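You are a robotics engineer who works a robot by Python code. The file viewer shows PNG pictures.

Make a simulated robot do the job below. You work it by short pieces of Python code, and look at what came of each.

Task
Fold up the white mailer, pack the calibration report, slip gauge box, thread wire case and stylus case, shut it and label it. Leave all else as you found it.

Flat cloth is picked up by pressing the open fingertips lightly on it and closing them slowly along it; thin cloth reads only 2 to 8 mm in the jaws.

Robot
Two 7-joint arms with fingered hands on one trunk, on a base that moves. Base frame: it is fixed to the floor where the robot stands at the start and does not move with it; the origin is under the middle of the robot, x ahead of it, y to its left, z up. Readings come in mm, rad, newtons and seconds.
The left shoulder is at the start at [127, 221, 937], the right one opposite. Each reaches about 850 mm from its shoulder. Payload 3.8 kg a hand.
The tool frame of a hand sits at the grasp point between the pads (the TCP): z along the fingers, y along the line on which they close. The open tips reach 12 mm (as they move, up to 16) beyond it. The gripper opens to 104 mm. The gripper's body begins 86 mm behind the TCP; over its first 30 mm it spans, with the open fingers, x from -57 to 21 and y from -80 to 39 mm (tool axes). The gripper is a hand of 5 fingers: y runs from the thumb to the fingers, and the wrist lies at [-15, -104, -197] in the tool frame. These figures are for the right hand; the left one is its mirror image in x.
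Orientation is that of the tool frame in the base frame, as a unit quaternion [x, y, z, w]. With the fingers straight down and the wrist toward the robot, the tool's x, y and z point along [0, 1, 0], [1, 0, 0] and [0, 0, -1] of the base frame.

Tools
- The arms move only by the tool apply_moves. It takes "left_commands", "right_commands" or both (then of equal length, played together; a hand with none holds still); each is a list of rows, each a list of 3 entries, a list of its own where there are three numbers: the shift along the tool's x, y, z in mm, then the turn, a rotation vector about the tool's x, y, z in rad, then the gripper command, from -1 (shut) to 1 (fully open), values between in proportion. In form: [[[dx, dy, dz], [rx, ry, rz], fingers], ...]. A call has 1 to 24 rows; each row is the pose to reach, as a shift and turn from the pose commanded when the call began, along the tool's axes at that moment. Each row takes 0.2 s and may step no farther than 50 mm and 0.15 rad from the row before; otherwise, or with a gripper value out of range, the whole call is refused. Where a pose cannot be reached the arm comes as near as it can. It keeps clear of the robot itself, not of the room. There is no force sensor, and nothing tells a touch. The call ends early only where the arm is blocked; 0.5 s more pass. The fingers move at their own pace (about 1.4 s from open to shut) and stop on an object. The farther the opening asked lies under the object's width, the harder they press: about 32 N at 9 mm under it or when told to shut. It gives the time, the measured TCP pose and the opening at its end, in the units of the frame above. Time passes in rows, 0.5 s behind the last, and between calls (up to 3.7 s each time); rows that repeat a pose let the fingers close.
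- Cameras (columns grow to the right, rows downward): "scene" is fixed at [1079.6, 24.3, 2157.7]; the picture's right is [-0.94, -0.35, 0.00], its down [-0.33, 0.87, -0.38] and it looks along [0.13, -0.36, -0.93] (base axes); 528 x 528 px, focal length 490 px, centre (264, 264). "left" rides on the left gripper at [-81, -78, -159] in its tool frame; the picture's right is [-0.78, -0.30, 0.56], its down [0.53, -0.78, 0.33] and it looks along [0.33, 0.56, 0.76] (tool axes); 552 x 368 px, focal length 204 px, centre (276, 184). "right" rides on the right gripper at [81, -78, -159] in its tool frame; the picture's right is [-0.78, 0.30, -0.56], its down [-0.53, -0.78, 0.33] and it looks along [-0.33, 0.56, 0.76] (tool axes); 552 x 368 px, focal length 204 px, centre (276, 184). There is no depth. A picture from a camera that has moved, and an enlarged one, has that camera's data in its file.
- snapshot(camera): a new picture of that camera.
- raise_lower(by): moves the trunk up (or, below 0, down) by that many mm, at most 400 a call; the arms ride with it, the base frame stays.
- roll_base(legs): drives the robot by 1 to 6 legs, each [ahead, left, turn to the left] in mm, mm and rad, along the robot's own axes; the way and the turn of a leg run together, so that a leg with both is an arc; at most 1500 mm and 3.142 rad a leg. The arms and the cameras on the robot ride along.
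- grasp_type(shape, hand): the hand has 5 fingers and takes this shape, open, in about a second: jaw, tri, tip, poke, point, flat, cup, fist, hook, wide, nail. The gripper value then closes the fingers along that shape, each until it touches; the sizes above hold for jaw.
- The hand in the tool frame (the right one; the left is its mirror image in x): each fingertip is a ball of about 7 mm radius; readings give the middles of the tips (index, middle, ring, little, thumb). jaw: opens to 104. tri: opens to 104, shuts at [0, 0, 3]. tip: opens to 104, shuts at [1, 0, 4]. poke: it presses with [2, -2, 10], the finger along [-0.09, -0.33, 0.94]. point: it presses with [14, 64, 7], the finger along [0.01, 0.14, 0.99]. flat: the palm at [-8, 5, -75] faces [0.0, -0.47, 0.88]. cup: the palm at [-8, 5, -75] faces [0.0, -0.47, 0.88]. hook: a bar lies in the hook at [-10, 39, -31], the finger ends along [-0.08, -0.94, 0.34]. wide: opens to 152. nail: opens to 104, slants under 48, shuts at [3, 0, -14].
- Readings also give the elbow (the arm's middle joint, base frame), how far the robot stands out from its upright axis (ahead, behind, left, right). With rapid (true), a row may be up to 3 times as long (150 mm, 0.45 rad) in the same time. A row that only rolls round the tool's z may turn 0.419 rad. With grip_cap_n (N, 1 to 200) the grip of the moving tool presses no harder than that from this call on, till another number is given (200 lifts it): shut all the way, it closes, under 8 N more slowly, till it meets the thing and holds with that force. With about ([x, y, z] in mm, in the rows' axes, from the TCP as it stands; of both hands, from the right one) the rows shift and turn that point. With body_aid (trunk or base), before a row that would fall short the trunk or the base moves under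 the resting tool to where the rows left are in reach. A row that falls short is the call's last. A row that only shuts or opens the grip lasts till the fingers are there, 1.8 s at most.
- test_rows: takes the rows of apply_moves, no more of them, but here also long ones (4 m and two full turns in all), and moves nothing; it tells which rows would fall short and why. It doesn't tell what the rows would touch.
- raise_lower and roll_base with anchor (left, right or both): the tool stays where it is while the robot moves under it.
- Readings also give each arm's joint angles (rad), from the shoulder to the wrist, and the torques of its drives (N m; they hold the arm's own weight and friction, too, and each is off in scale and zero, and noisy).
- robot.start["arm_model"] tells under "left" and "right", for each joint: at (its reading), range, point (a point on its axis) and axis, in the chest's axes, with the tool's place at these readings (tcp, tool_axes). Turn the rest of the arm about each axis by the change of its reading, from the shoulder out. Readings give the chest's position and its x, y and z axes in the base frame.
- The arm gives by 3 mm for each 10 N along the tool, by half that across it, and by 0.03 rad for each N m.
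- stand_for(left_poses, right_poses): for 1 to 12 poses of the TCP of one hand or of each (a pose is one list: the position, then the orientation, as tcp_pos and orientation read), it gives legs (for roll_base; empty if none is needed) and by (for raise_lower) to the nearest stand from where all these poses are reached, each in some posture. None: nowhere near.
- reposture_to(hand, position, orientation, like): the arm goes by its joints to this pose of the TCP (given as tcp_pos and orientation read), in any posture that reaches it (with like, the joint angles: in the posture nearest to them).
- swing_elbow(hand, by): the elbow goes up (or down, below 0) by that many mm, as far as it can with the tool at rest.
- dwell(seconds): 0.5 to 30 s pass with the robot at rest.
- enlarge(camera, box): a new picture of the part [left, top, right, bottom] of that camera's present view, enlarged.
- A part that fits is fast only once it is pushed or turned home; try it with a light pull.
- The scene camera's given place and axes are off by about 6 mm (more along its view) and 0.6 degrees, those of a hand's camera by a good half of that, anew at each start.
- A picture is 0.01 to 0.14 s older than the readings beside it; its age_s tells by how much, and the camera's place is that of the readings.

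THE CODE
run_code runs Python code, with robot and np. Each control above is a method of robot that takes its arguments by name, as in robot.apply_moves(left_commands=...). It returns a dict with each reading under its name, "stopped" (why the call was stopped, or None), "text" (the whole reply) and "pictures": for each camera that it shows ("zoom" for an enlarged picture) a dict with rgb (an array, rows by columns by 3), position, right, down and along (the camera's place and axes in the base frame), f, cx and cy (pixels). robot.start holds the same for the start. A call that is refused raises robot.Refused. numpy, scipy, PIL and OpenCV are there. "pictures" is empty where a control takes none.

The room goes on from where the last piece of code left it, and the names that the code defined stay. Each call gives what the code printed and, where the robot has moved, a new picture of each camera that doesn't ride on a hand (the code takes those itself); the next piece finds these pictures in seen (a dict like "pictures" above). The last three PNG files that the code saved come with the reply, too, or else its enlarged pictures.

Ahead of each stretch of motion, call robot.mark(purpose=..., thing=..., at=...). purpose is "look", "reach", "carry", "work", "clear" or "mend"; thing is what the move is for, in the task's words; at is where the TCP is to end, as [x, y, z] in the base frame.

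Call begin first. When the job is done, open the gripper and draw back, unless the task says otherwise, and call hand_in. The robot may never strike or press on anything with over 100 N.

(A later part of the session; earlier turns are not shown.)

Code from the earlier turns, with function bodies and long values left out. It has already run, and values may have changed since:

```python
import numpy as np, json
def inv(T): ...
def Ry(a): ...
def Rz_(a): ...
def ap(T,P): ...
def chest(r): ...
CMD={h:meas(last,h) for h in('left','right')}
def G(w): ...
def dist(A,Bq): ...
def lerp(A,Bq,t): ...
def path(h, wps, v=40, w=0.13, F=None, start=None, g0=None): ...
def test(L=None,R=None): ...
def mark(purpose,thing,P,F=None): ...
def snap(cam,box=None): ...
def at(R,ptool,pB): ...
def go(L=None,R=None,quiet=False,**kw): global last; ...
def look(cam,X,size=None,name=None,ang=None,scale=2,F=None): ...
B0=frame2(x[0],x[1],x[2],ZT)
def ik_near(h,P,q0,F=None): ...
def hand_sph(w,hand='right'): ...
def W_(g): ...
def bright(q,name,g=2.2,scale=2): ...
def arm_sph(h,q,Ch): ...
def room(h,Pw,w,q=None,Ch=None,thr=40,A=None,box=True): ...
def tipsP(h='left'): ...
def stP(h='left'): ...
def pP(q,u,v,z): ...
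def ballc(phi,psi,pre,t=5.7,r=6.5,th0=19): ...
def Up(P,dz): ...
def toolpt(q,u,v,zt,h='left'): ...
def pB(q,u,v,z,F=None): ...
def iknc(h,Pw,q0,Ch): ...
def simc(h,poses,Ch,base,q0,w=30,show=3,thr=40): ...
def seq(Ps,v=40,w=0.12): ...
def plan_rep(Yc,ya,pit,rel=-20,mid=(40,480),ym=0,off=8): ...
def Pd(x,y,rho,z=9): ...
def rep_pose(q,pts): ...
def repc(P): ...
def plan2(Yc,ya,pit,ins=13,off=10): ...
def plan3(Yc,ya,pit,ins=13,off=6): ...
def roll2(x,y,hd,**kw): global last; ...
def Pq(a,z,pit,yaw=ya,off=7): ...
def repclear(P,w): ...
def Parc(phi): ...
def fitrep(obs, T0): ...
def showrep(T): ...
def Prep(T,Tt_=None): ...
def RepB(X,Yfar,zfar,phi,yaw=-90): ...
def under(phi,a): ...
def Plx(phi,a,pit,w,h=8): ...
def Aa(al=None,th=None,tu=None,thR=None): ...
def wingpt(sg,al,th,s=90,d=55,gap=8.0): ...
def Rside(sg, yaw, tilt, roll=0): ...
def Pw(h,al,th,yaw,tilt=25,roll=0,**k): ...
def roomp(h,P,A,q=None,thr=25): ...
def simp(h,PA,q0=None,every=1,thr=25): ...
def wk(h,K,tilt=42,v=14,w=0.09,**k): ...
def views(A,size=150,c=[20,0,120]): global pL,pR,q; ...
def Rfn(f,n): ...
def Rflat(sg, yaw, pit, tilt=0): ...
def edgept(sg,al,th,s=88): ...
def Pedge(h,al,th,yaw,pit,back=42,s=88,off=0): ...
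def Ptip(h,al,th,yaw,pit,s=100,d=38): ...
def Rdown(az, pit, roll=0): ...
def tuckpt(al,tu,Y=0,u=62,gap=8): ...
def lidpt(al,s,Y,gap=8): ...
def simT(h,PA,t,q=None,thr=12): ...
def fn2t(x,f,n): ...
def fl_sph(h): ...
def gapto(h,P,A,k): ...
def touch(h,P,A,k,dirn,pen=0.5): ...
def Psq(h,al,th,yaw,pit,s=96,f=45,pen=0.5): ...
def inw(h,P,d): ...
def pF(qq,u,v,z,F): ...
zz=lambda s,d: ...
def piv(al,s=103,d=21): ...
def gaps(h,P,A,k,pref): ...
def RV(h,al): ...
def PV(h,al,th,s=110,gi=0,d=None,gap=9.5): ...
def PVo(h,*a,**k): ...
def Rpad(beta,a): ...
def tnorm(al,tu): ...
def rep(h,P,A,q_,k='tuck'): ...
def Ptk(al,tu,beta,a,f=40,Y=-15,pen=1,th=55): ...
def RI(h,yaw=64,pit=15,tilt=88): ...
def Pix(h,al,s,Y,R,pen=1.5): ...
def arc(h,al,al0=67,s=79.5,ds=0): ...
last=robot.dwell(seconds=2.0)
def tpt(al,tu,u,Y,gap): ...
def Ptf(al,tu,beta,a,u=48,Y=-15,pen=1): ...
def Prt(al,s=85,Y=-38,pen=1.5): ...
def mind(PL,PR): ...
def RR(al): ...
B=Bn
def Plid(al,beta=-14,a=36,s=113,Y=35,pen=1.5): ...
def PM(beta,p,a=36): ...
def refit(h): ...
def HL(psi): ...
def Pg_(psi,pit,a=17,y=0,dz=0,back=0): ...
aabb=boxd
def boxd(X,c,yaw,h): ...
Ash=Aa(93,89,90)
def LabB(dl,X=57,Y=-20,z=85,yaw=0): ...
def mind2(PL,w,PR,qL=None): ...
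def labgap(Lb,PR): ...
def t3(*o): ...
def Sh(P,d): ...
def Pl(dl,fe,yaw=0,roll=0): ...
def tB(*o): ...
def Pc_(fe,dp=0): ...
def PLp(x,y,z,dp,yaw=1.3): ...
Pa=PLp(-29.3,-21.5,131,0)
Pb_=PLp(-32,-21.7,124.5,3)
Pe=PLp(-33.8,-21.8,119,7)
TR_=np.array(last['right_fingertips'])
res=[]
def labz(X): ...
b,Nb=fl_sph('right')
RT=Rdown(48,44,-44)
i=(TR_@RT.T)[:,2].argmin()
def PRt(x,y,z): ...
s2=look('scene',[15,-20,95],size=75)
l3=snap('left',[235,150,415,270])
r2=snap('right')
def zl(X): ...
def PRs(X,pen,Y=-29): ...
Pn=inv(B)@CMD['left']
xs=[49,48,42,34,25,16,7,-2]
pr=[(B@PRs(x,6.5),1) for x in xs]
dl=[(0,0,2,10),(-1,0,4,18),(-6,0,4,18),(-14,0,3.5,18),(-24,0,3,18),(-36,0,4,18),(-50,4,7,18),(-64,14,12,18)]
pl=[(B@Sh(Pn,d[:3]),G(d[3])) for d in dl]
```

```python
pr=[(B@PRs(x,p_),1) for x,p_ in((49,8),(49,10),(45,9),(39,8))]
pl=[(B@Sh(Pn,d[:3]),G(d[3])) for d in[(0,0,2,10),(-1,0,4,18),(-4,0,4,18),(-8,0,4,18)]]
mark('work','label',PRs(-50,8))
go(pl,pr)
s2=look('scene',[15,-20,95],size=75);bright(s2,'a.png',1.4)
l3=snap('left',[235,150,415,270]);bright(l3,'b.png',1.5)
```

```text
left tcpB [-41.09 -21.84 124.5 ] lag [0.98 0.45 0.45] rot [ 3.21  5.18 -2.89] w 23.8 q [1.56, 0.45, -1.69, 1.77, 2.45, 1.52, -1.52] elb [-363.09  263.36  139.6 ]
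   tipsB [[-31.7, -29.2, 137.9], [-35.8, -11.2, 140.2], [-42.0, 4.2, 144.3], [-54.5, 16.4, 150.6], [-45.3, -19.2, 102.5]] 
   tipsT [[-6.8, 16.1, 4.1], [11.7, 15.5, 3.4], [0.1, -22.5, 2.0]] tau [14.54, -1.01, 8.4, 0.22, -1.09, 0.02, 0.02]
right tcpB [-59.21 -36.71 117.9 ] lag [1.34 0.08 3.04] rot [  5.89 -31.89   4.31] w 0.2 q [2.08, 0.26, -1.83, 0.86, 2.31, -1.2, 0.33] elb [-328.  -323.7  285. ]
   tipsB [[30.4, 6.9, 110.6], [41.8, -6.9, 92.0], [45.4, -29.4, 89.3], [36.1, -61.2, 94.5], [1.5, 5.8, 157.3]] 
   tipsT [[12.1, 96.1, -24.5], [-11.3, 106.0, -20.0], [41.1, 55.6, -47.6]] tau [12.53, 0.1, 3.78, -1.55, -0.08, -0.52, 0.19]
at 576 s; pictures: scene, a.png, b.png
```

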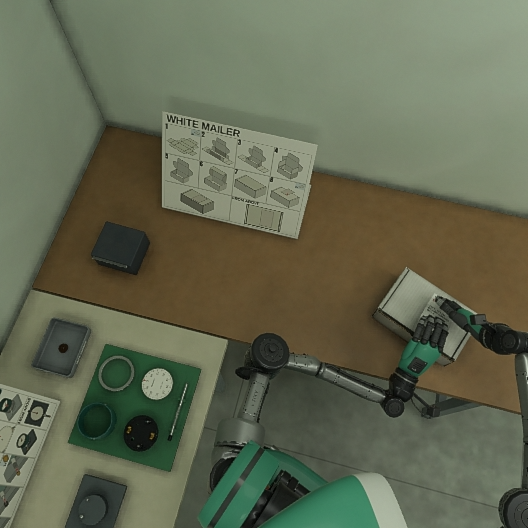

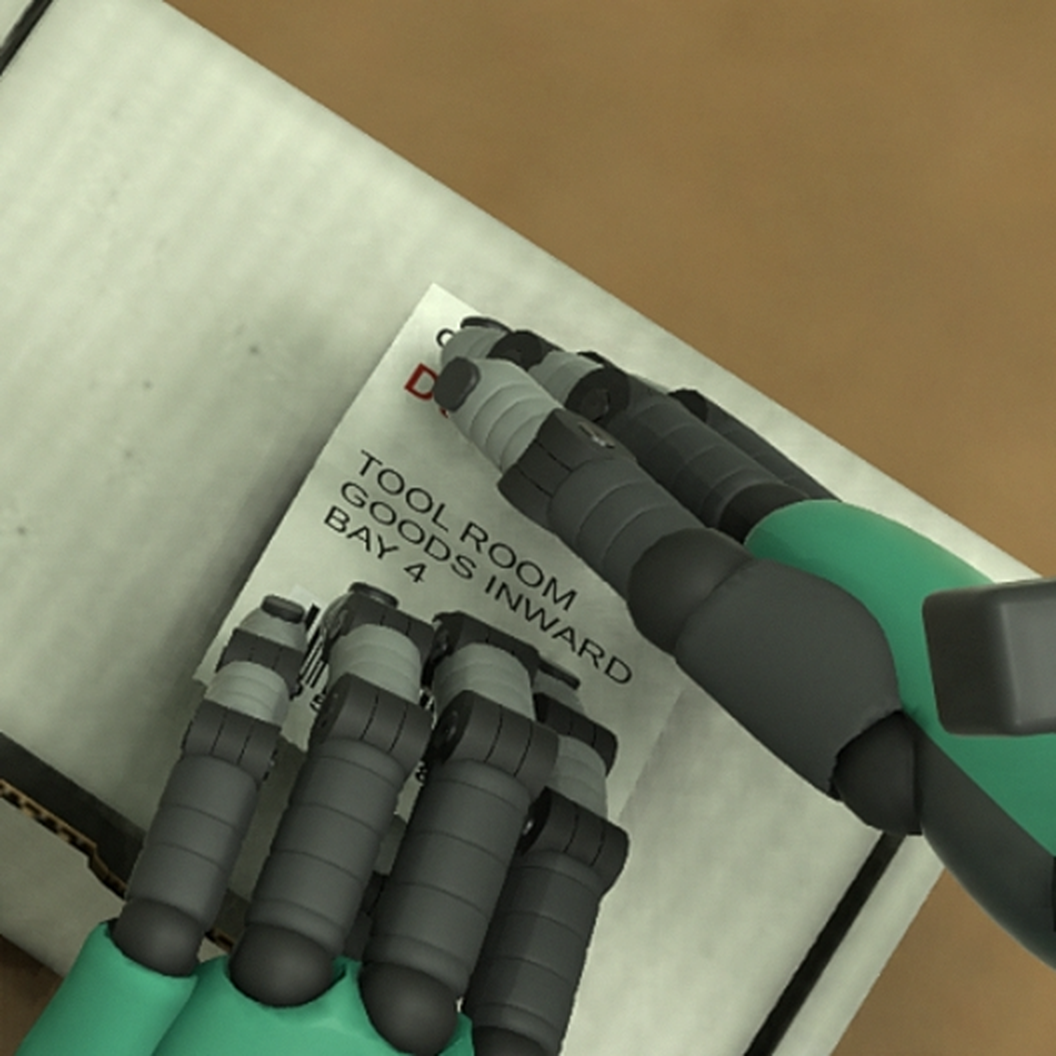

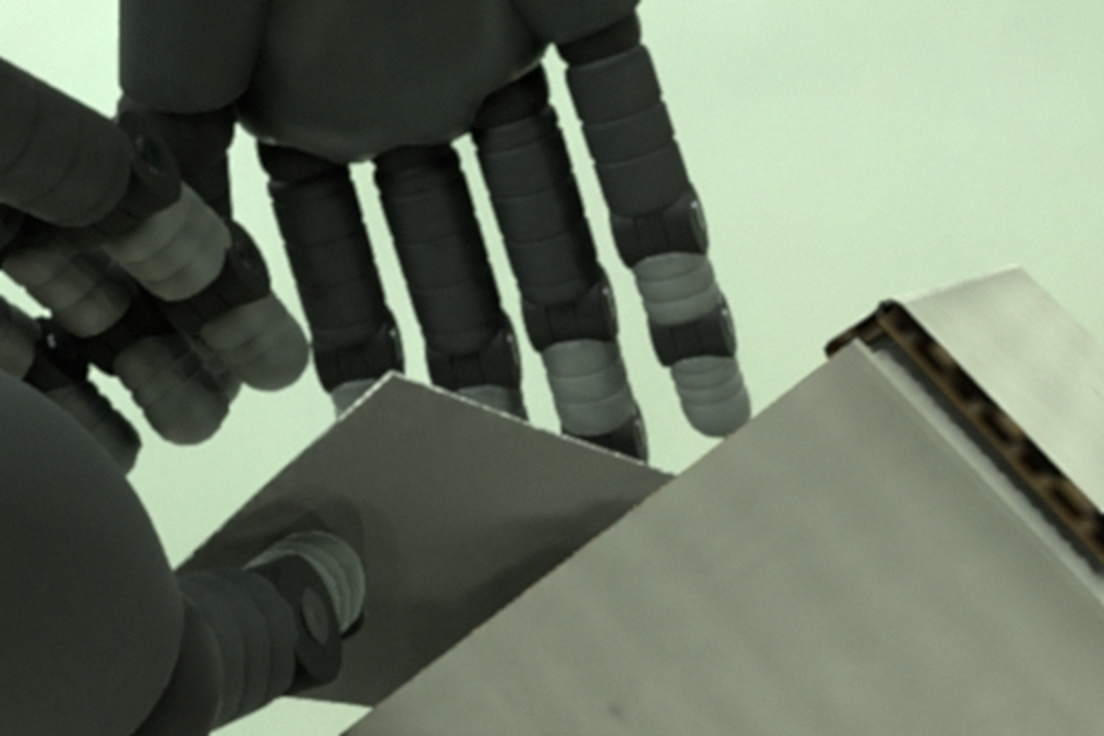

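```python
print('FL',pF(s2,435,283,83,B))
pr=[(B@PRs(x,p_),1) for x,p_ in((43,8),(44.5,9),(43.5,12),(42,15),(42,16),(42,16),(42,16))]
pl=[(B@Sh(Pn,d[:3]),G(d[3])) for d in[(-9,0,4,18),(-12,0,4,18),(-18,0,4,18),(-27,0,4.5,18),(-39,0,6,18),(-53,4,10,18),(-68,16,16,18)]]
mark('clear','label',inv(B)@pl[-1][0])
go(pl,pr)
s2=look('scene',[0,-20,95],size=85);bright(s2,'a.png',1.4)
l3=snap('left',[235,150,445,290]);bright(l3,'b.png',1.5)
r2=snap('right',[170,100,350,220]);bright(r2,'c.png',1.3)
```

```text
FL [53.7 17.3 83. ]
left tcpB [-101.28   -7.78  135.2 ] lag [ 0.79 -1.48 -0.85] rot [ 3.    0.52 -1.6 ] w 17.2 q [1.54, 0.56, -1.72, 2.02, 2.42, 1.64, -1.59] elb [-380.41  293.27  143.7 ]
   tipsB [[-91.9, -15.1, 148.7], [-95.0, 2.7, 151.4], [-102.4, 18.2, 155.0], [-115.0, 28.8, 161.9], [-102.3, -5.5, 118.2]] 
   tipsT [[-6.8, 16.1, 4.1], [11.4, 16.2, 4.3], [-0.1, -16.8, 3.6]] tau [13.24, -0.19, 8.23, 0.56, -0.91, -0.15, 0.01]
right tcpB [-55.48 -34.87 113.9 ] lag [2.07 1.92 6.91] rot [  9.57 -56.93   2.53] w 0.2 q [2.06, 0.26, -1.83, 0.86, 2.29, -1.18, 0.32] elb [-325.45 -327.01  282.9 ]
   tipsB [[34.4, 8.6, 109.0], [44.1, -4.6, 89.4], [49.9, -27.6, 87.9], [40.3, -59.4, 92.8], [4.3, 7.4, 155.0]] 
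   tipsT [[12.1, 96.1, -24.5], [-11.0, 104.9, -17.8], [41.1, 55.6, -47.6]] tau [8.9, 0.08, 0.72, -0.63, -0.66, -0.71, 0.42]
at 578 s; pictures: scene, a.png, b.png, c.png
```

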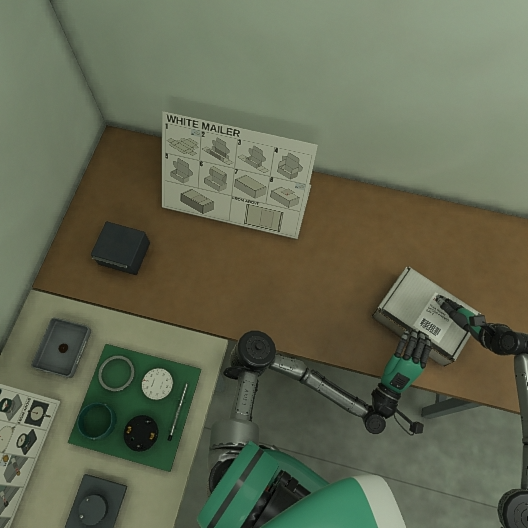

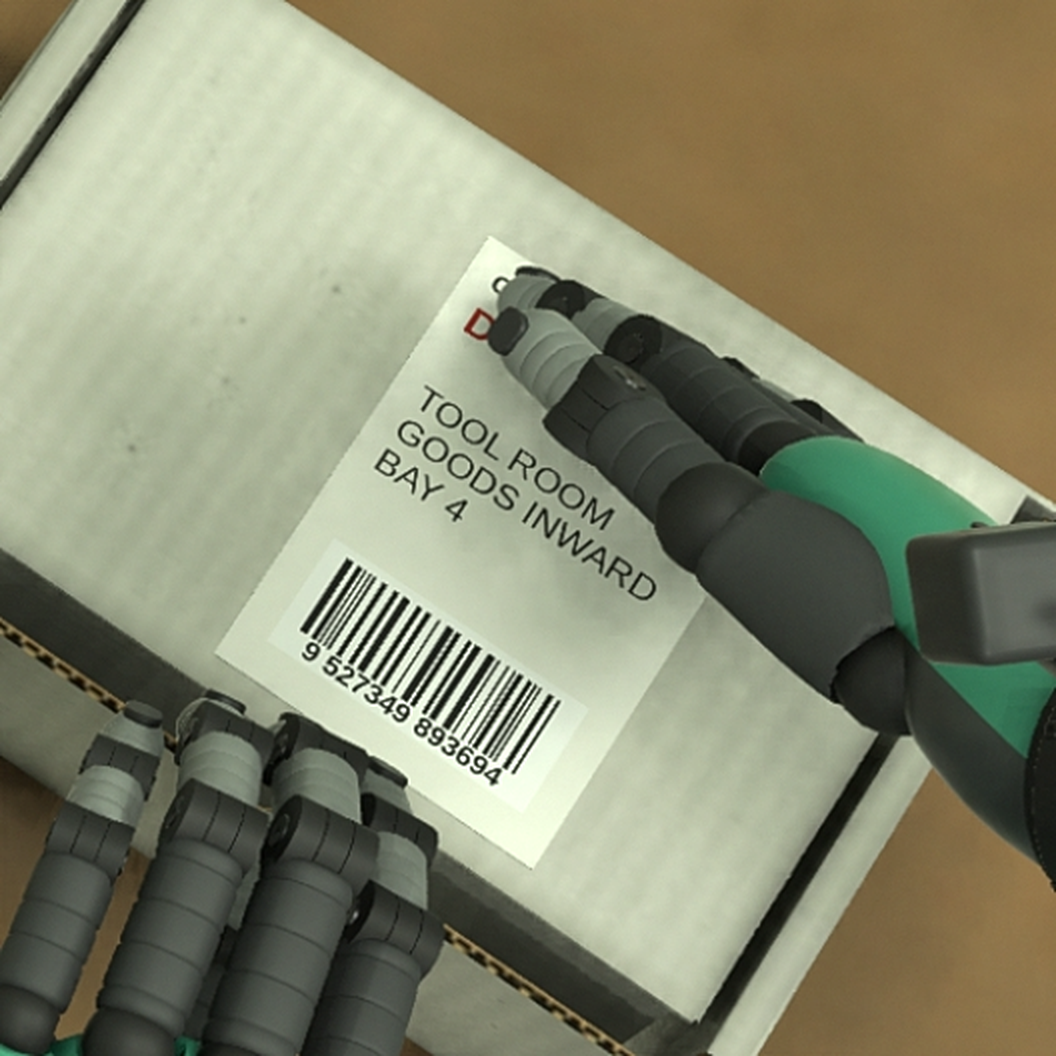

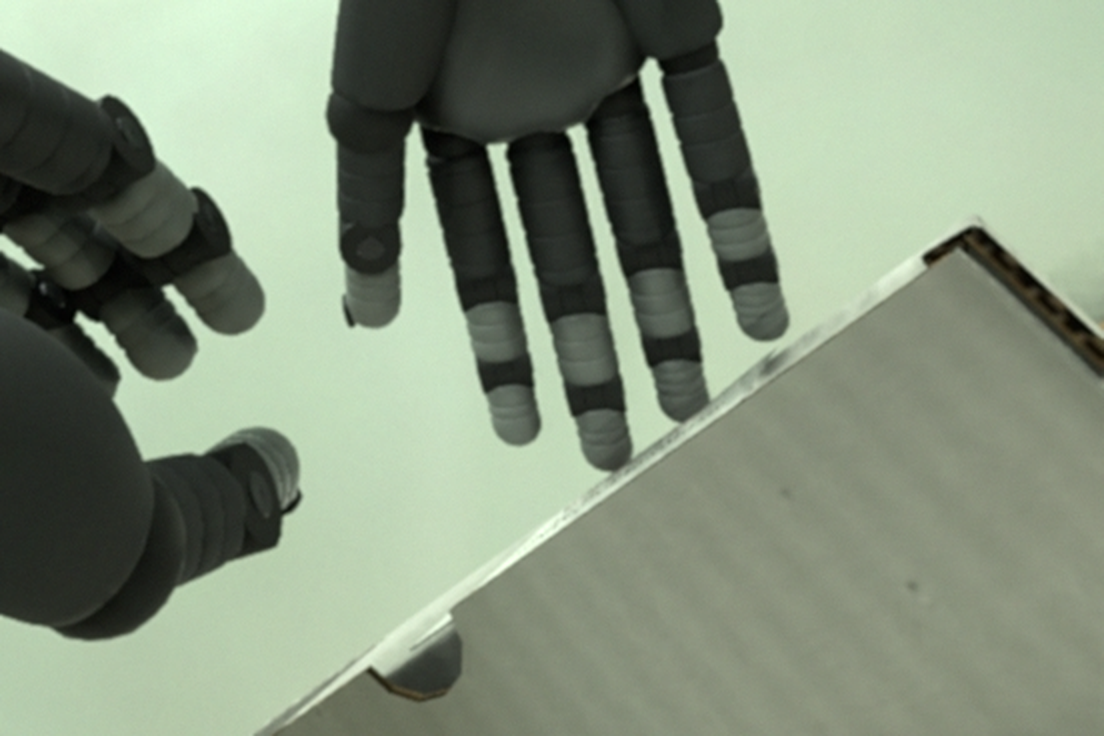

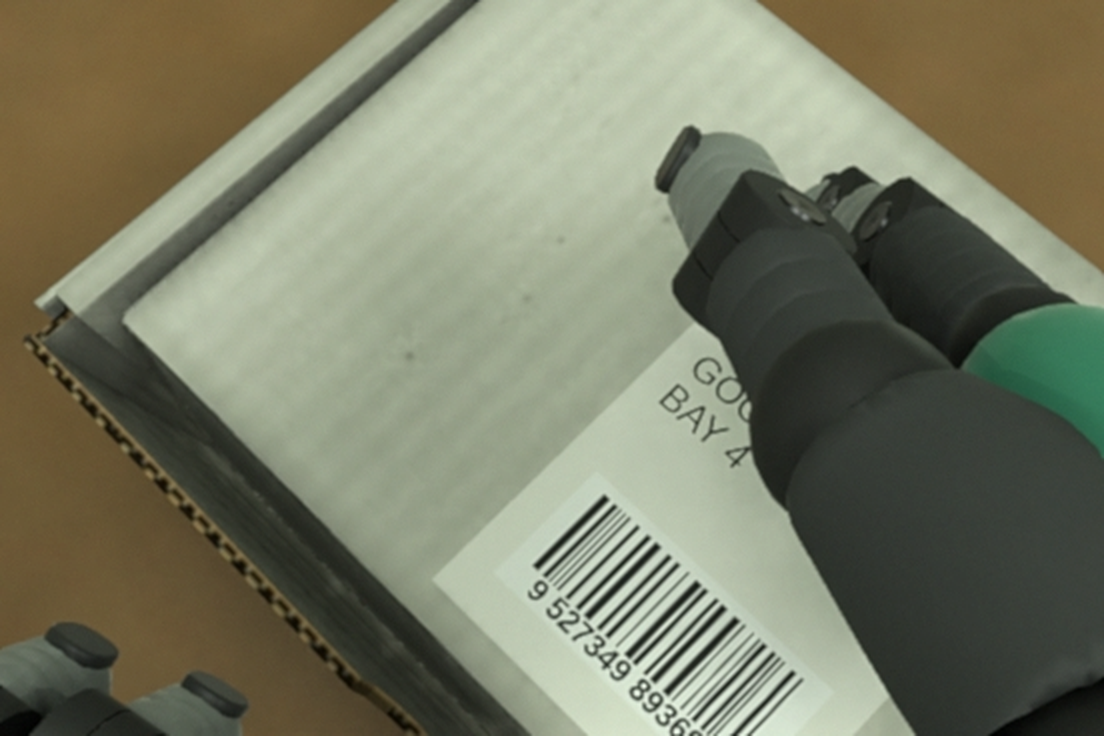

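```python
def labpos(p,FL,NL_,NR):
    c=[pF(p,*FL,82.5,B),pF(p,*NL_,77.8,B),pF(p,*NR,77.8,B)];print([x.tolist() for x in c],'centre',((c[0]+c[2])/2).round(1),'yaw',np.degrees(np.arctan2(*(c[0]-c[1])[1::-1])).round(1))
labpos(s2,(488,236),(216,654),(532,868))
print('NL',tB((s2,216,654),(r2,434,580)),'lid FR',pF(s2,697,1021,77,B),'rear',pF(s2,287,0,84,B),pF(s2,1020,495,84,B))
```

```text
[[57.4, 18.0, 82.5], [-56.0, 16.5, 77.8], [-55.5, -58.8, 77.8]] centre [  0.9 -20.4  80.2] yaw 0.8
NL (array([-56.8,  17.1,  80.7]), [0.5, 0.5]) lid FR [ -62.5 -101.7   77. ] rear [77.4 80.1 84. ] [ 74.5 -99.9  84. ]
at 578 s; pictures: none, as the robot has not moved
```

```python
s3=look('scene',[15,-20,95],size=75);bright(s3,'a.png',1.4)
print('speck before',pF(s3,253,350,81,B),'now',pF(s2,336,288,81,B))
s4=look('scene',[0,0,85],size=125);bright(s4,'b.png',1.5)
print('rim before',pF(s3,0,785,83,B),'now',pF(s2,0,625,83,B),pF(s2,620,1056,83,B))
```

```text
speck before [22.1 37.8 81. ] now [28.  37.9 81. ]
rim before [-80.1  32.1  83. ] now [-80.3  56.1  83. ] [-80.8 -91.6  83. ]
at 578 s; pictures: a.png, b.png
```

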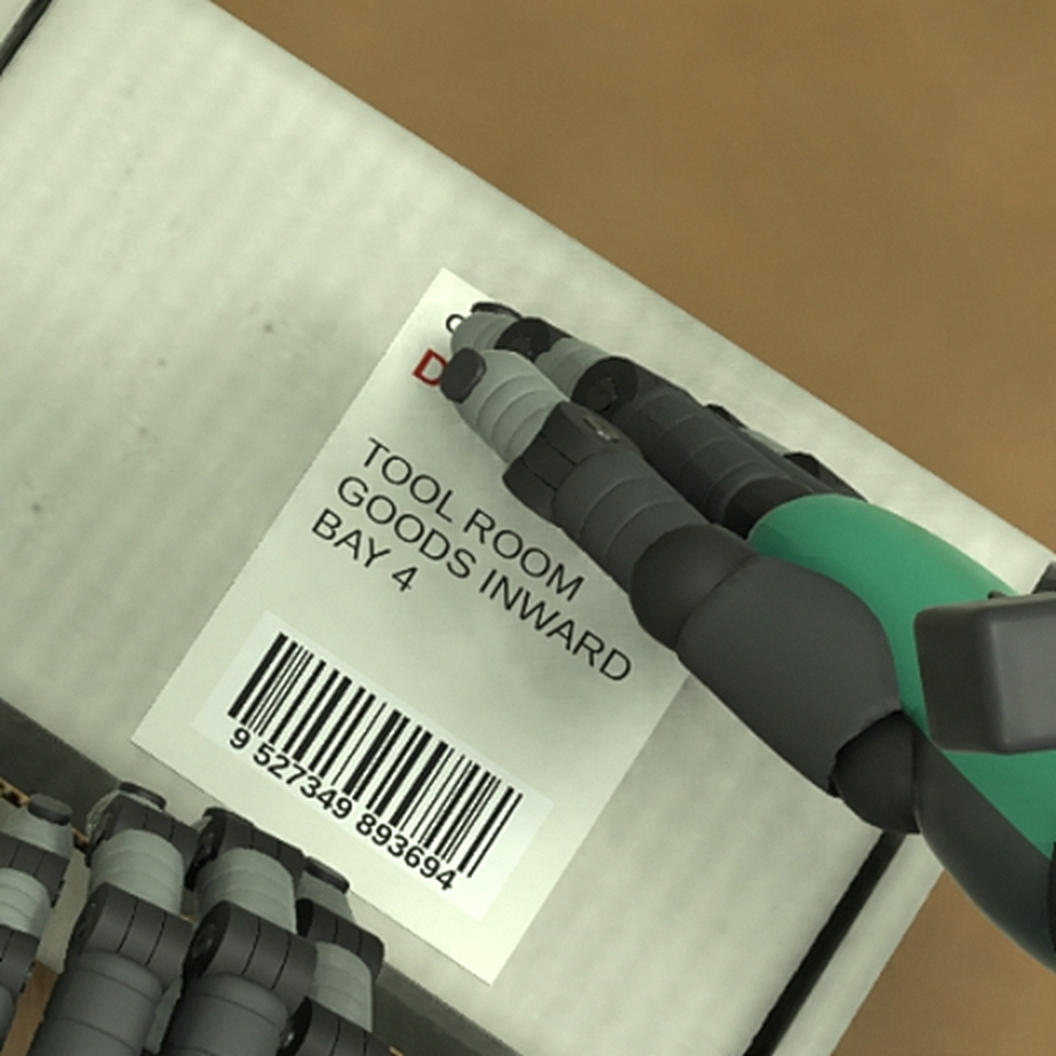

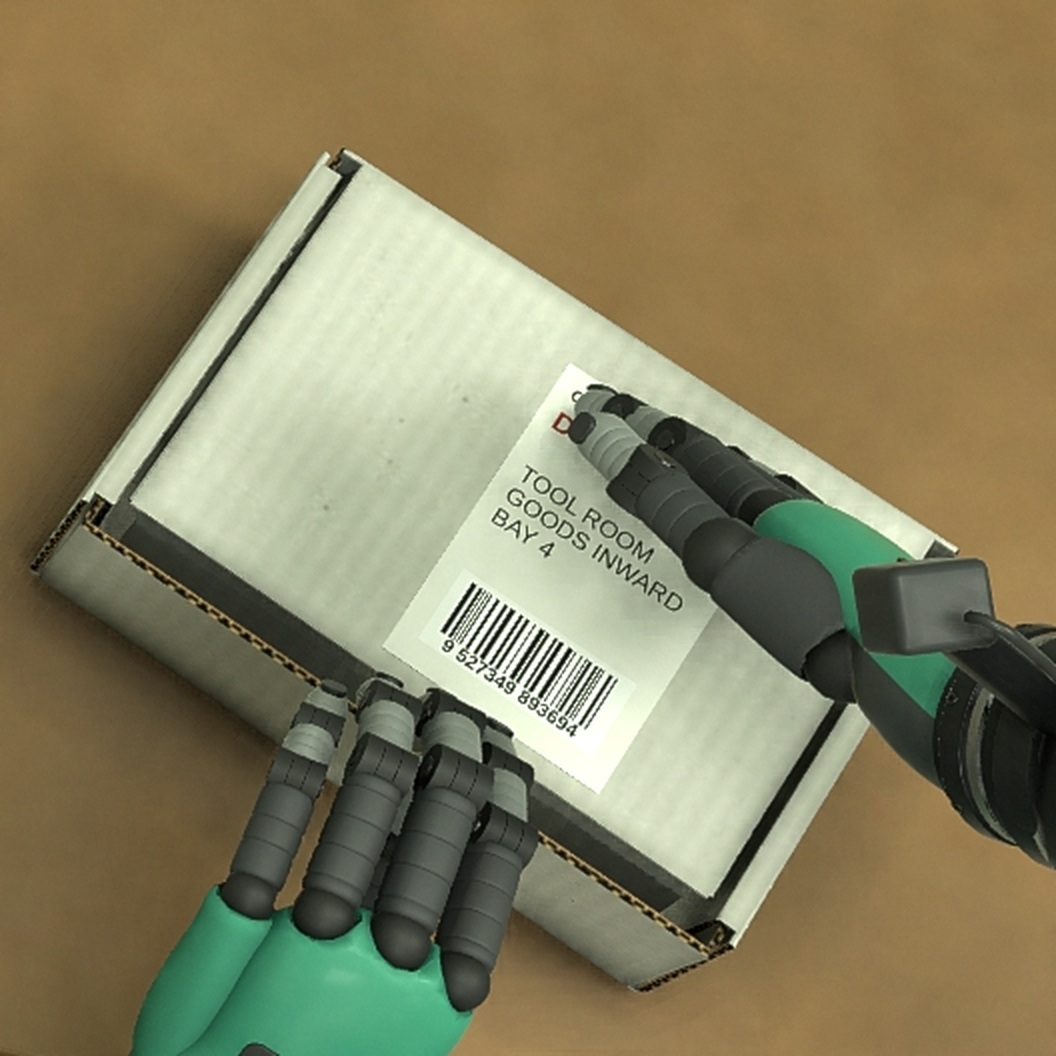

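```python
pr=[(B@PRs(x,p_),1) for x,p_ in((45,13),(48,10),(51,9),(54,9))]
mark('work','label',PRs(54,9))
go(None,pr)
s3=look('scene',[15,-20,95],size=75);bright(s3,'a.png',1.4)
s4=look('scene',[0,0,85],size=125);bright(s4,'b.png',1.5)
```

```text
right tcpB [-43.61 -36.57 121.  ] lag [1.94 0.22 6.49] rot [ 10.79 -44.29   6.82] w 0.2 q [2.05, 0.19, -1.81, 0.7, 2.31, -1.25, 0.26] elb [-324.42 -301.67  278.9 ]
   tipsB [[46.0, 7.3, 115.0], [57.3, -5.5, 96.7], [51.1, -29.8, 89.5], [52.0, -60.7, 98.7], [16.5, 5.9, 161.4]] 
   tipsT [[12.1, 96.1, -24.5], [-10.4, 106.0, -19.7], [41.1, 55.6, -47.6]] tau [10.14, 1.02, 0.92, -1.74, -1.03, -0.33, 0.32]
at 580 s; pictures: scene, a.png, b.png
```

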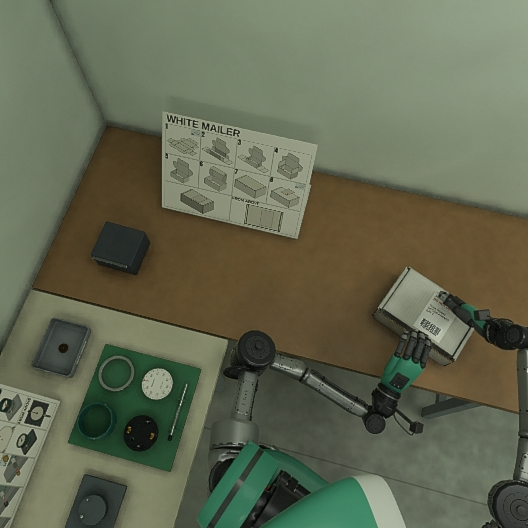

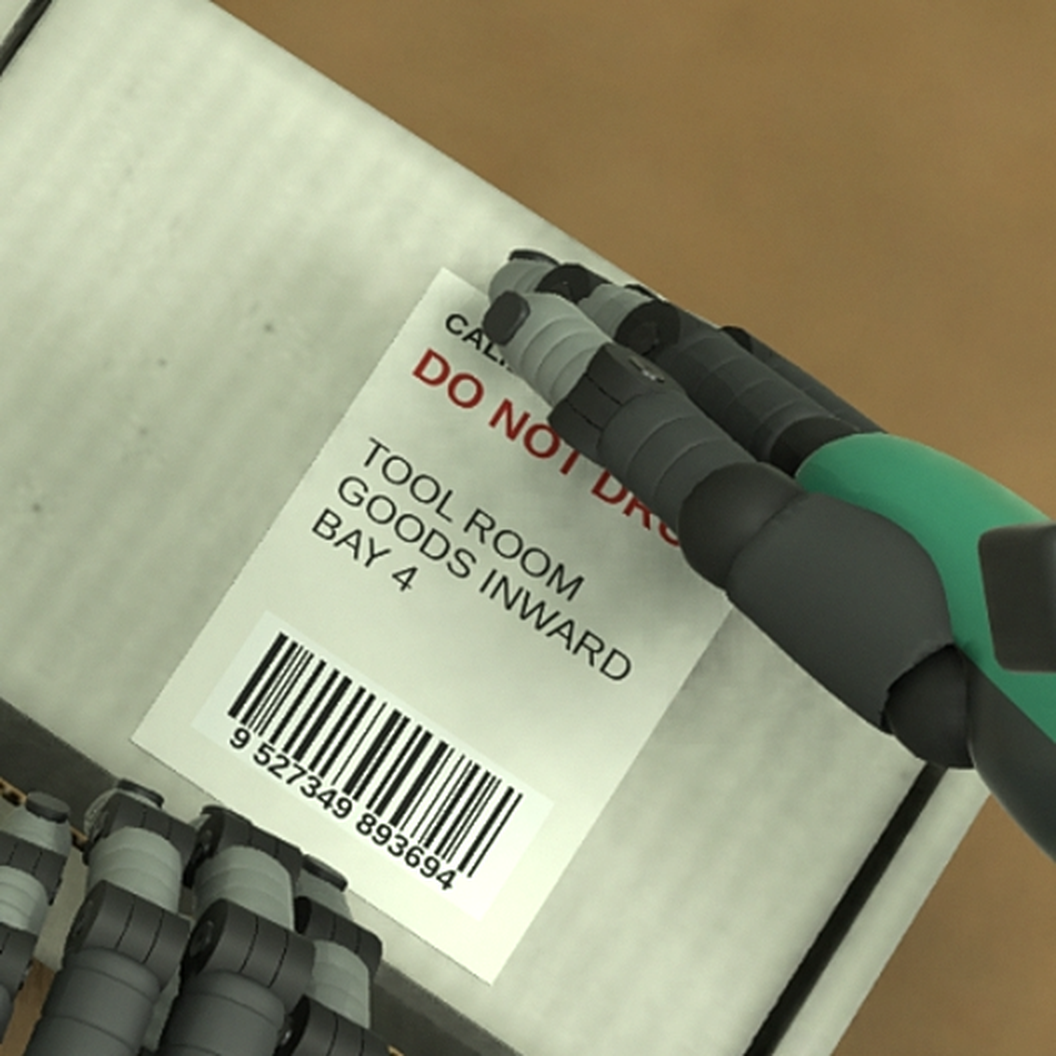

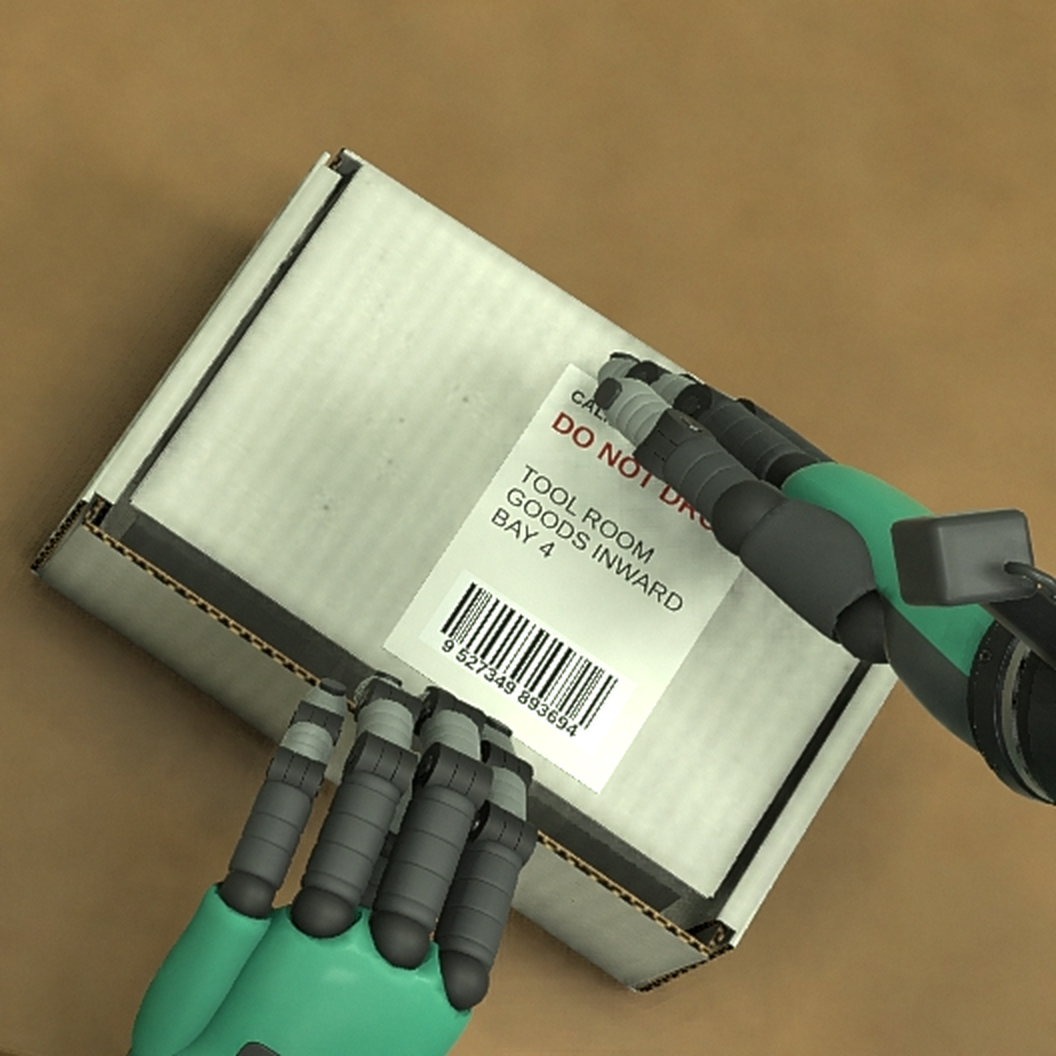

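```python
Pn=inv(B)@CMD['left'];TL=np.array(last['left_fingertips'])
Rs=Rz_(-9)@Ry(3)@Pn[:3,:3]
Pst=at(Rs,TL[0],[-88.5,-22,62]);print(Pst[:3,3],ap(Pst,TL).round(1).tolist())
Ash2=Aa(93,89,90);Ash2['front']=85.5
qq=np.array(last['left_joint angles']);Ch=chest(last)
Pmid=Sh(Pst,[-14,0,30])
pl=path('left',[(Pmid,None,24),(Sh(Pst,[-5,0,3]),None,16),(Pst,None,6)])
for P,g in pl:
    qq,e=ik_near('left',P,qq,F=np.eye(4));S_,N_=hand_sph(18,'left');X=np.r_[np.c_[ap(P,S_[:,:3]),S_[:,3]],arm_sph('left',qq,Ch)];X0=ap(inv(B0),X[:,:3]);db=aabb([-172,-315,-40],[400,1090,0])(X0)-X[:,3]
    print((inv(B)@P)[:3,3].round(0),qq.round(2).tolist(),round(e,4),room('left',P,18,qq,Ch,25,Ash2)[:2],'bench',round(db.min()),db.argmin(),len(S_))
for x in(20,-10,-30,-52): 
    qr,er=ik_near('right',PRs(x,12),last['right_joint angles']);print(x,mind2(Pst,18,PRs(x,6)),qr.round(2).tolist(),roomp('right',PRs(x,0),Ash2,thr=15))
test(pl)
```

```text
[-97.3  -13.28  49.01] [[-88.5, -22.0, 62.0], [-88.6, -4.0, 64.8], [-93.3, 12.5, 68.7], [-103.8, 24.8, 76.3], [-98.8, -10.8, 32.1]]
[-105.   -9.  116.] [1.53, 0.59, -1.75, 2.03, 2.4, 1.6, -1.54] 0.0 ['front:th0 21'] bench 73 49 55
[-109.  -11.   95.] [1.51, 0.61, -1.78, 2.03, 2.37, 1.55, -1.49] 0.0 ['front:th0 21'] bench 58 49 55
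[-110.  -13.   77.] [1.49, 0.63, -1.81, 2.02, 2.34, 1.51, -1.44] 0.0 ['front:idx0 14'] bench 45 49 55
[-106.  -13.   63.] [1.48, 0.61, -1.82, 1.98, 2.32, 1.5, -1.41] 0.0 ['front:idx0 9', 'lid:idx0 22'] bench 33 49 55
[-102.  -13.   52.] [1.46, 0.6, -1.83, 1.94, 2.3, 1.5, -1.38] 0.0 ['front:idx0 6', 'lid:mid0 20'] bench 22 36 55
[-97. -13.  49.] [1.46, 0.59, -1.83, 1.92, 2.3, 1.49, -1.37] 0.0 ['front:idx0 1', 'lid:mid0 17'] bench 18 49 55
20 (93, 'mid0', 'ixD*') [2.08, 0.32, -1.84, 0.99, 2.29, -1.17, 0.4] ['lid:riD* -4,riD -1']
-10 (65, 'idx0', 'riD*') [2.13, 0.42, -1.86, 1.2, 2.26, -1.1, 0.49] ['lid:riD* -4,riD -1']
-30 (46, 'idx0', 'riD*') [2.15, 0.47, -1.87, 1.33, 2.25, -1.06, 0.55] ['lid:riD* -4,riD -1']
-52 (25, 'idx0', 'riD*') [2.19, 0.52, -1.89, 1.45, 2.23, -1.02, 0.61] ['front:liD* 12,liD 12', 'lid:riD* -4,riD -2', 'tuck:liD* 7,riD* 7']
6 rows: every row is in reach
left fingertips at the last pose, as now bent (base frame): [[795.0, -382.0, 912.0], [812.0, -386.0, 915.0], [829.0, -387.0, 918.0], [844.0, -380.0, 926.0], [809.0, -375.0, 882.0]]
at 580 s; pictures: scene
```

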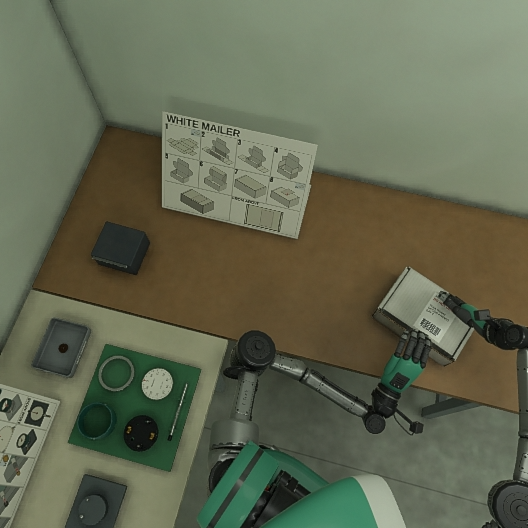

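```python
Pst=Sh(Pst,[2.5,0,2])
pl=path('left',[(Pmid,None,24),(Sh(Pst,[-6,0,3]),None,16),(Pst,None,6)])
n=len(pl)
pr=[(B@PRs(x,p_),1) for x,p_ in zip(np.linspace(54,44,n+1)[1:],np.linspace(9,12,n+1)[1:])]+[(B@PRs(x,12),1) for x in(36,28,20,12)]
mark('work','label',PRs(-54,12))
go(pl,pr)
s3=look('scene',[15,-20,95],size=75);bright(s3,'a.png',1.4)
s4=look('scene',[0,0,85],size=125);bright(s4,'b.png',1.5)
```

```text
left tcpB [-95.16 -14.    51.1 ] lag [-0.35 -0.72  0.09] rot [ 1.01 -1.75 -5.1 ] w 17.6 q [1.46, 0.6, -1.83, 1.92, 2.3, 1.48, -1.37] elb [-394.45  306.84  122.7 ]
   tipsB [[-86.3, -21.7, 64.1], [-86.4, -4.8, 66.9], [-91.1, 11.7, 70.9], [-101.5, 24.1, 78.4], [-96.6, -11.5, 34.2]] 
   tipsT [[-5.7, 16.0, 4.3], [11.4, 16.2, 4.3], [-0.1, -16.8, 3.6]] tau [13.3, 0.99, 7.86, 0.23, -0.58, 0.23, -0.05]
right tcpB [-83.58 -37.89 113.  ] lag [ 3.96 -1.1   3.31] rot [ 11.08 -48.01   3.83] w 0.2 q [2.11, 0.37, -1.85, 1.09, 2.27, -1.11, 0.42] elb [-337.4 -356.   295. ]
   tipsB [[6.1, 5.7, 107.4], [16.9, -7.8, 88.9], [24.7, -32.2, 87.3], [12.1, -62.3, 91.1], [-23.5, 4.4, 153.6]] 
   tipsT [[12.1, 96.1, -24.5], [-10.9, 105.3, -19.5], [41.1, 55.6, -47.6]] tau [10.35, -1.25, 2.74, 0.61, 0.49, -1.68, 0.36]
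at 582 s; pictures: scene, a.png, b.png
```

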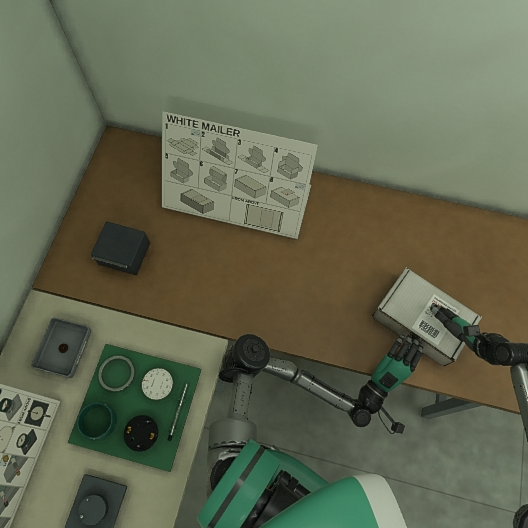

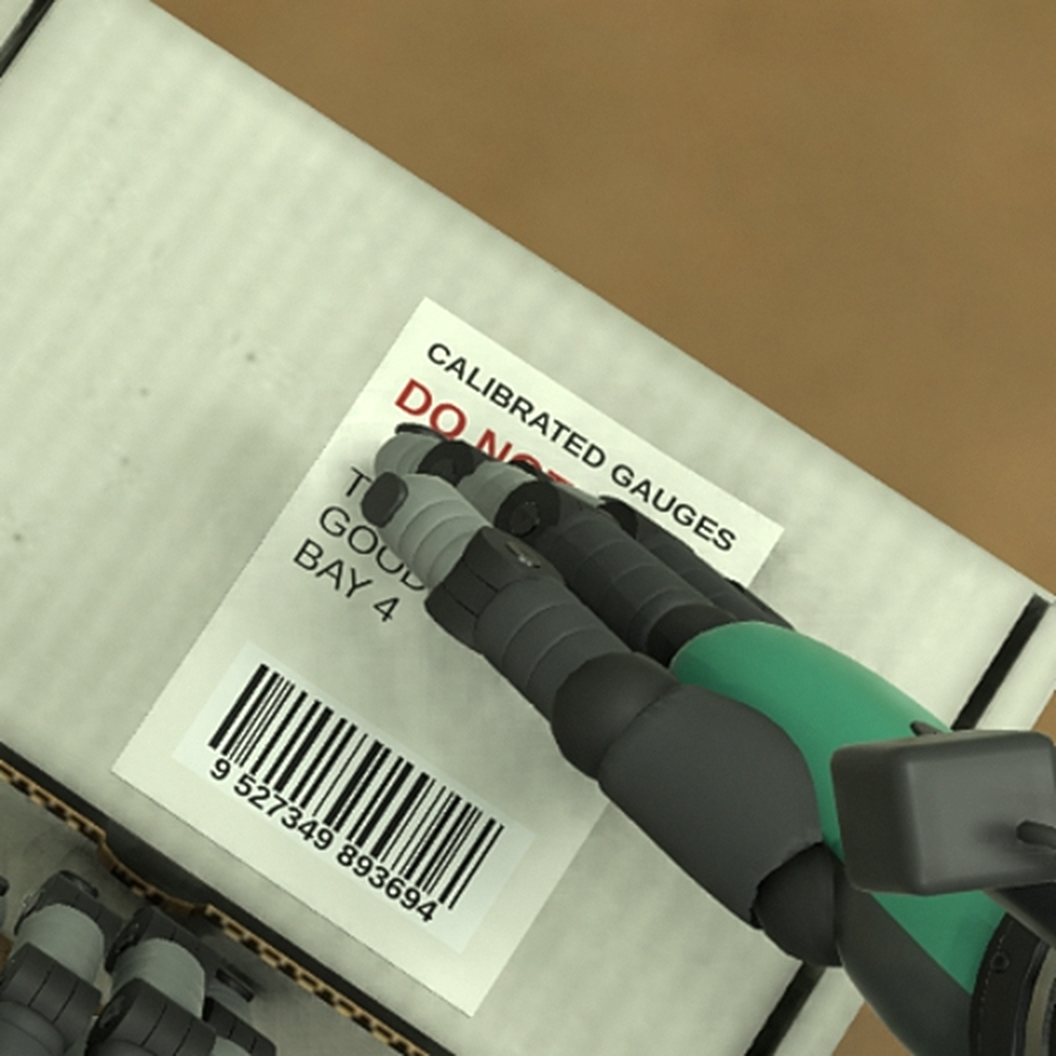

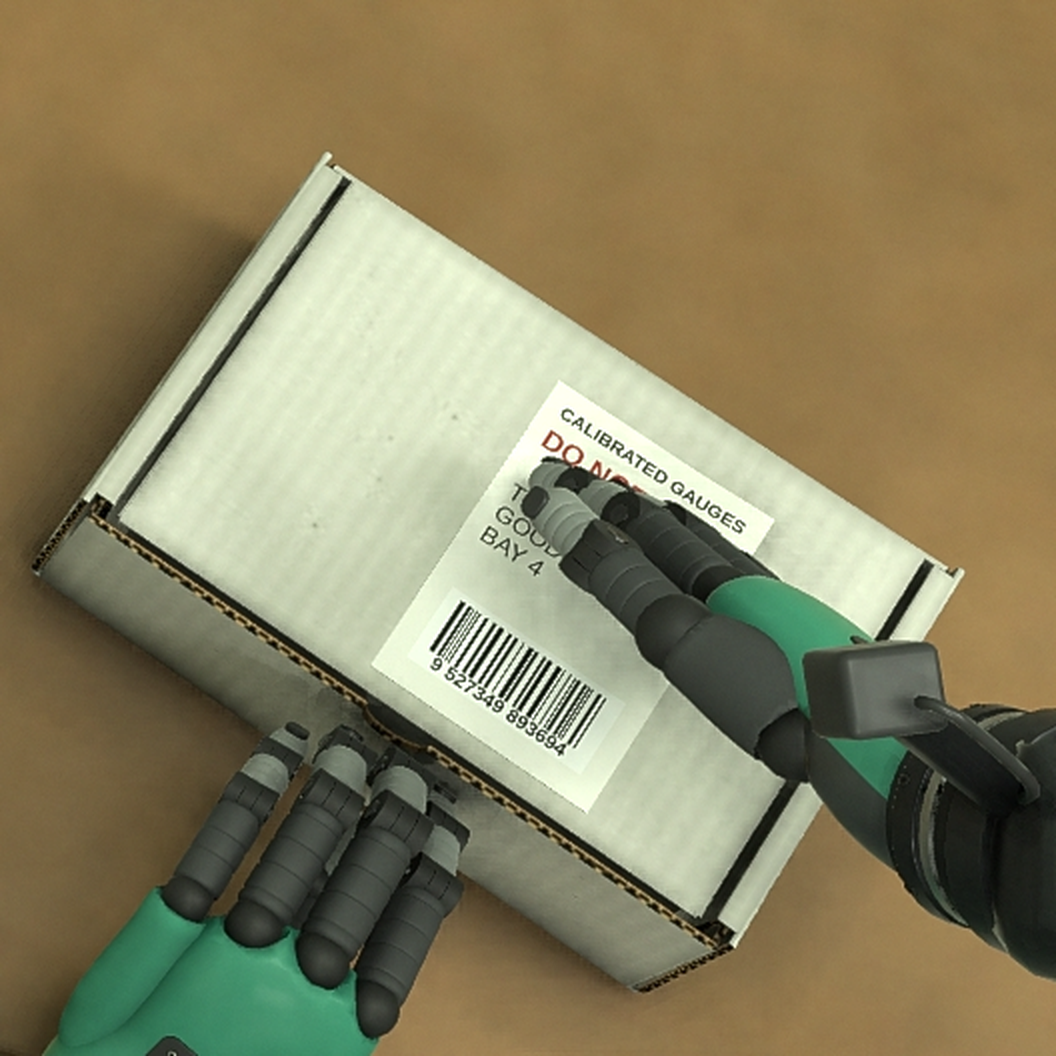

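```python
best=None
for roll in np.arange(-40,-15,1.):
    Z=(TR_@Rdown(40,31,roll).T)[:,2];e=abs((Z[1]-7)-(Z[3]-6.3))
    if best is None or e<best[0]: best=(e,roll)
R2=Rdown(40,31,best[1]);print(best,(TR_@R2.T-TR_[2]@R2.T).round(1).tolist())
def PR2(X,pen,Y=-19): return at(R2,TR_[2],[X,Y,zl(X)-pen])
PLn=inv(B)@CMD['left'];qr=last['right_joint angles']
for x in(44,10,-20,-45,-58):
    qr,er=ik_near('right',PR2(x,12),qr);print(x,mind2(PLn,18,PR2(x,4)),qr.round(2).tolist(),round(er,4),roomp('right',PR2(x,0),Ash,thr=12))
print(mind2(PLn,18,PRs(-64,8)),roomp('right',PRs(-62,2),Ash,thr=12))
```

```text
(np.float64(0.03814259435705303), np.float64(-32.0)) [[-15.9, 34.7, 21.0], [-0.4, 21.3, 5.3], [-0.0, 0.0, 0.0], [-7.2, -33.0, 4.6], [-55.3, 32.7, 59.2]]
44 (91, 'mid1', 'thM') [2.1, 0.43, -1.91, 1.26, 2.12, -0.8, 0.45] 0.0 ['lid:riD* -4,riD -2']
10 (68, 'ring1', 'thD') [2.17, 0.5, -1.96, 1.45, 2.06, -0.74, 0.56] 0.0 ['lid:riD* -5,riD -2']
-20 (48, 'ring1', 'thD') [2.23, 0.55, -2.0, 1.6, 2.01, -0.69, 0.67] 0.0 ['lid:riD* -5,riD -2']
-45 (28, 'idx0', 'riD') [2.28, 0.59, -2.04, 1.72, 1.96, -0.65, 0.76] 0.0 ['front:liD 10,liD 10', 'lid:riD* -5,riD -2', 'tuck:liD* 7,liD 8']
-58 (16, 'idx0', 'riD') [2.31, 0.6, -2.06, 1.77, 1.94, -0.64, 0.8] 0.0 ['front:liD -1,liD* -1', 'lid:riD* -5,riD -2', 'tuck:liD* 1,riD* 2']
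(11, 'idx0', 'riD*') ['front:liD* -3,liD -1', 'lid:riD* -6,riD -4', 'tuck:riD* -2,riD -0']
at 582 s; pictures: none, as the robot has not moved
```

```python
p1=[(B@PRs(x,12),1) for x in(2,-9,-20,-31,-42,-52,-59,-63)]
p2=path('right',[(PRs(-57,-8),1,11),(PR2(-20,-20),1,28),(PR2(36,-12),1,28),(PR2(41,0),1,10),(PR2(38,14),1,6)],start=p1[-1][0],g0=1,w=0.11)
print(len(p1),len(p2),min(mind2(PLn,18,inv(B)@P)[0] for P,g in p2))
mark('work','label',PRs(-63,12))
go(None,p1);print(last['right_fingertips'])
s4=look('scene',[0,0,85],size=125);bright(s4,'a.png',1.5)
mark('work','label',PR2(-58,14))
go(None,p2)
s3=look('scene',[0,0,85],size=125);bright(s3,'b.png',1.5)
l3=snap('left',[200,60,470,240]);bright(l3,'c.png',1.5)
```

```text
8 11 17
right tcpB [-156.85  -38.45  112.  ] lag [ 5.7  -1.66  5.58] rot [ 10.07 -64.92  -7.66] w 0.2 q [2.22, 0.57, -1.89, 1.54, 2.17, -0.96, 0.65] elb [-362.9  -409.98  312.7 ]
   tipsB [[-66.5, 4.1, 107.9], [-55.5, -9.6, 89.0], [-53.8, -31.4, 85.6], [-61.1, -64.0, 91.7], [-97.0, 3.2, 153.6]] 
   tipsT [[12.1, 96.1, -24.5], [-11.3, 105.5, -19.1], [41.1, 55.6, -47.6]] tau [7.28, -2.97, 2.89, 2.53, 1.5, -2.11, 0.32]
[[12.1, 96.1, -24.5], [-11.3, 105.5, -19.1], [-31.6, 98.8, -24.7], [-54.1, 76.8, -37.4], [41.1, 55.6, -47.6]]
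right tcpB [-64.47 -26.38  84.6 ] lag [2.56 0.01 4.7 ] rot [  5.03 -36.05  -3.25] w 0.2 q [2.1, 0.46, -1.89, 1.32, 2.04, -0.77, 0.5] elb [-342.45 -380.13  286.  ]
   tipsB [[24.2, 15.3, 104.2], [40.1, 3.6, 89.5], [43.3, -19.0, 86.6], [34.7, -53.4, 87.7], [-16.6, 13.3, 141.0]] 
   tipsT [[12.1, 96.1, -24.5], [-9.7, 106.6, -19.8], [41.1, 55.6, -47.6]] tau [11.18, -0.63, 4.18, -0.98, 0.08, -0.21, 0.21]
at 587 s; pictures: scene, a.png, b.png, c.png
```

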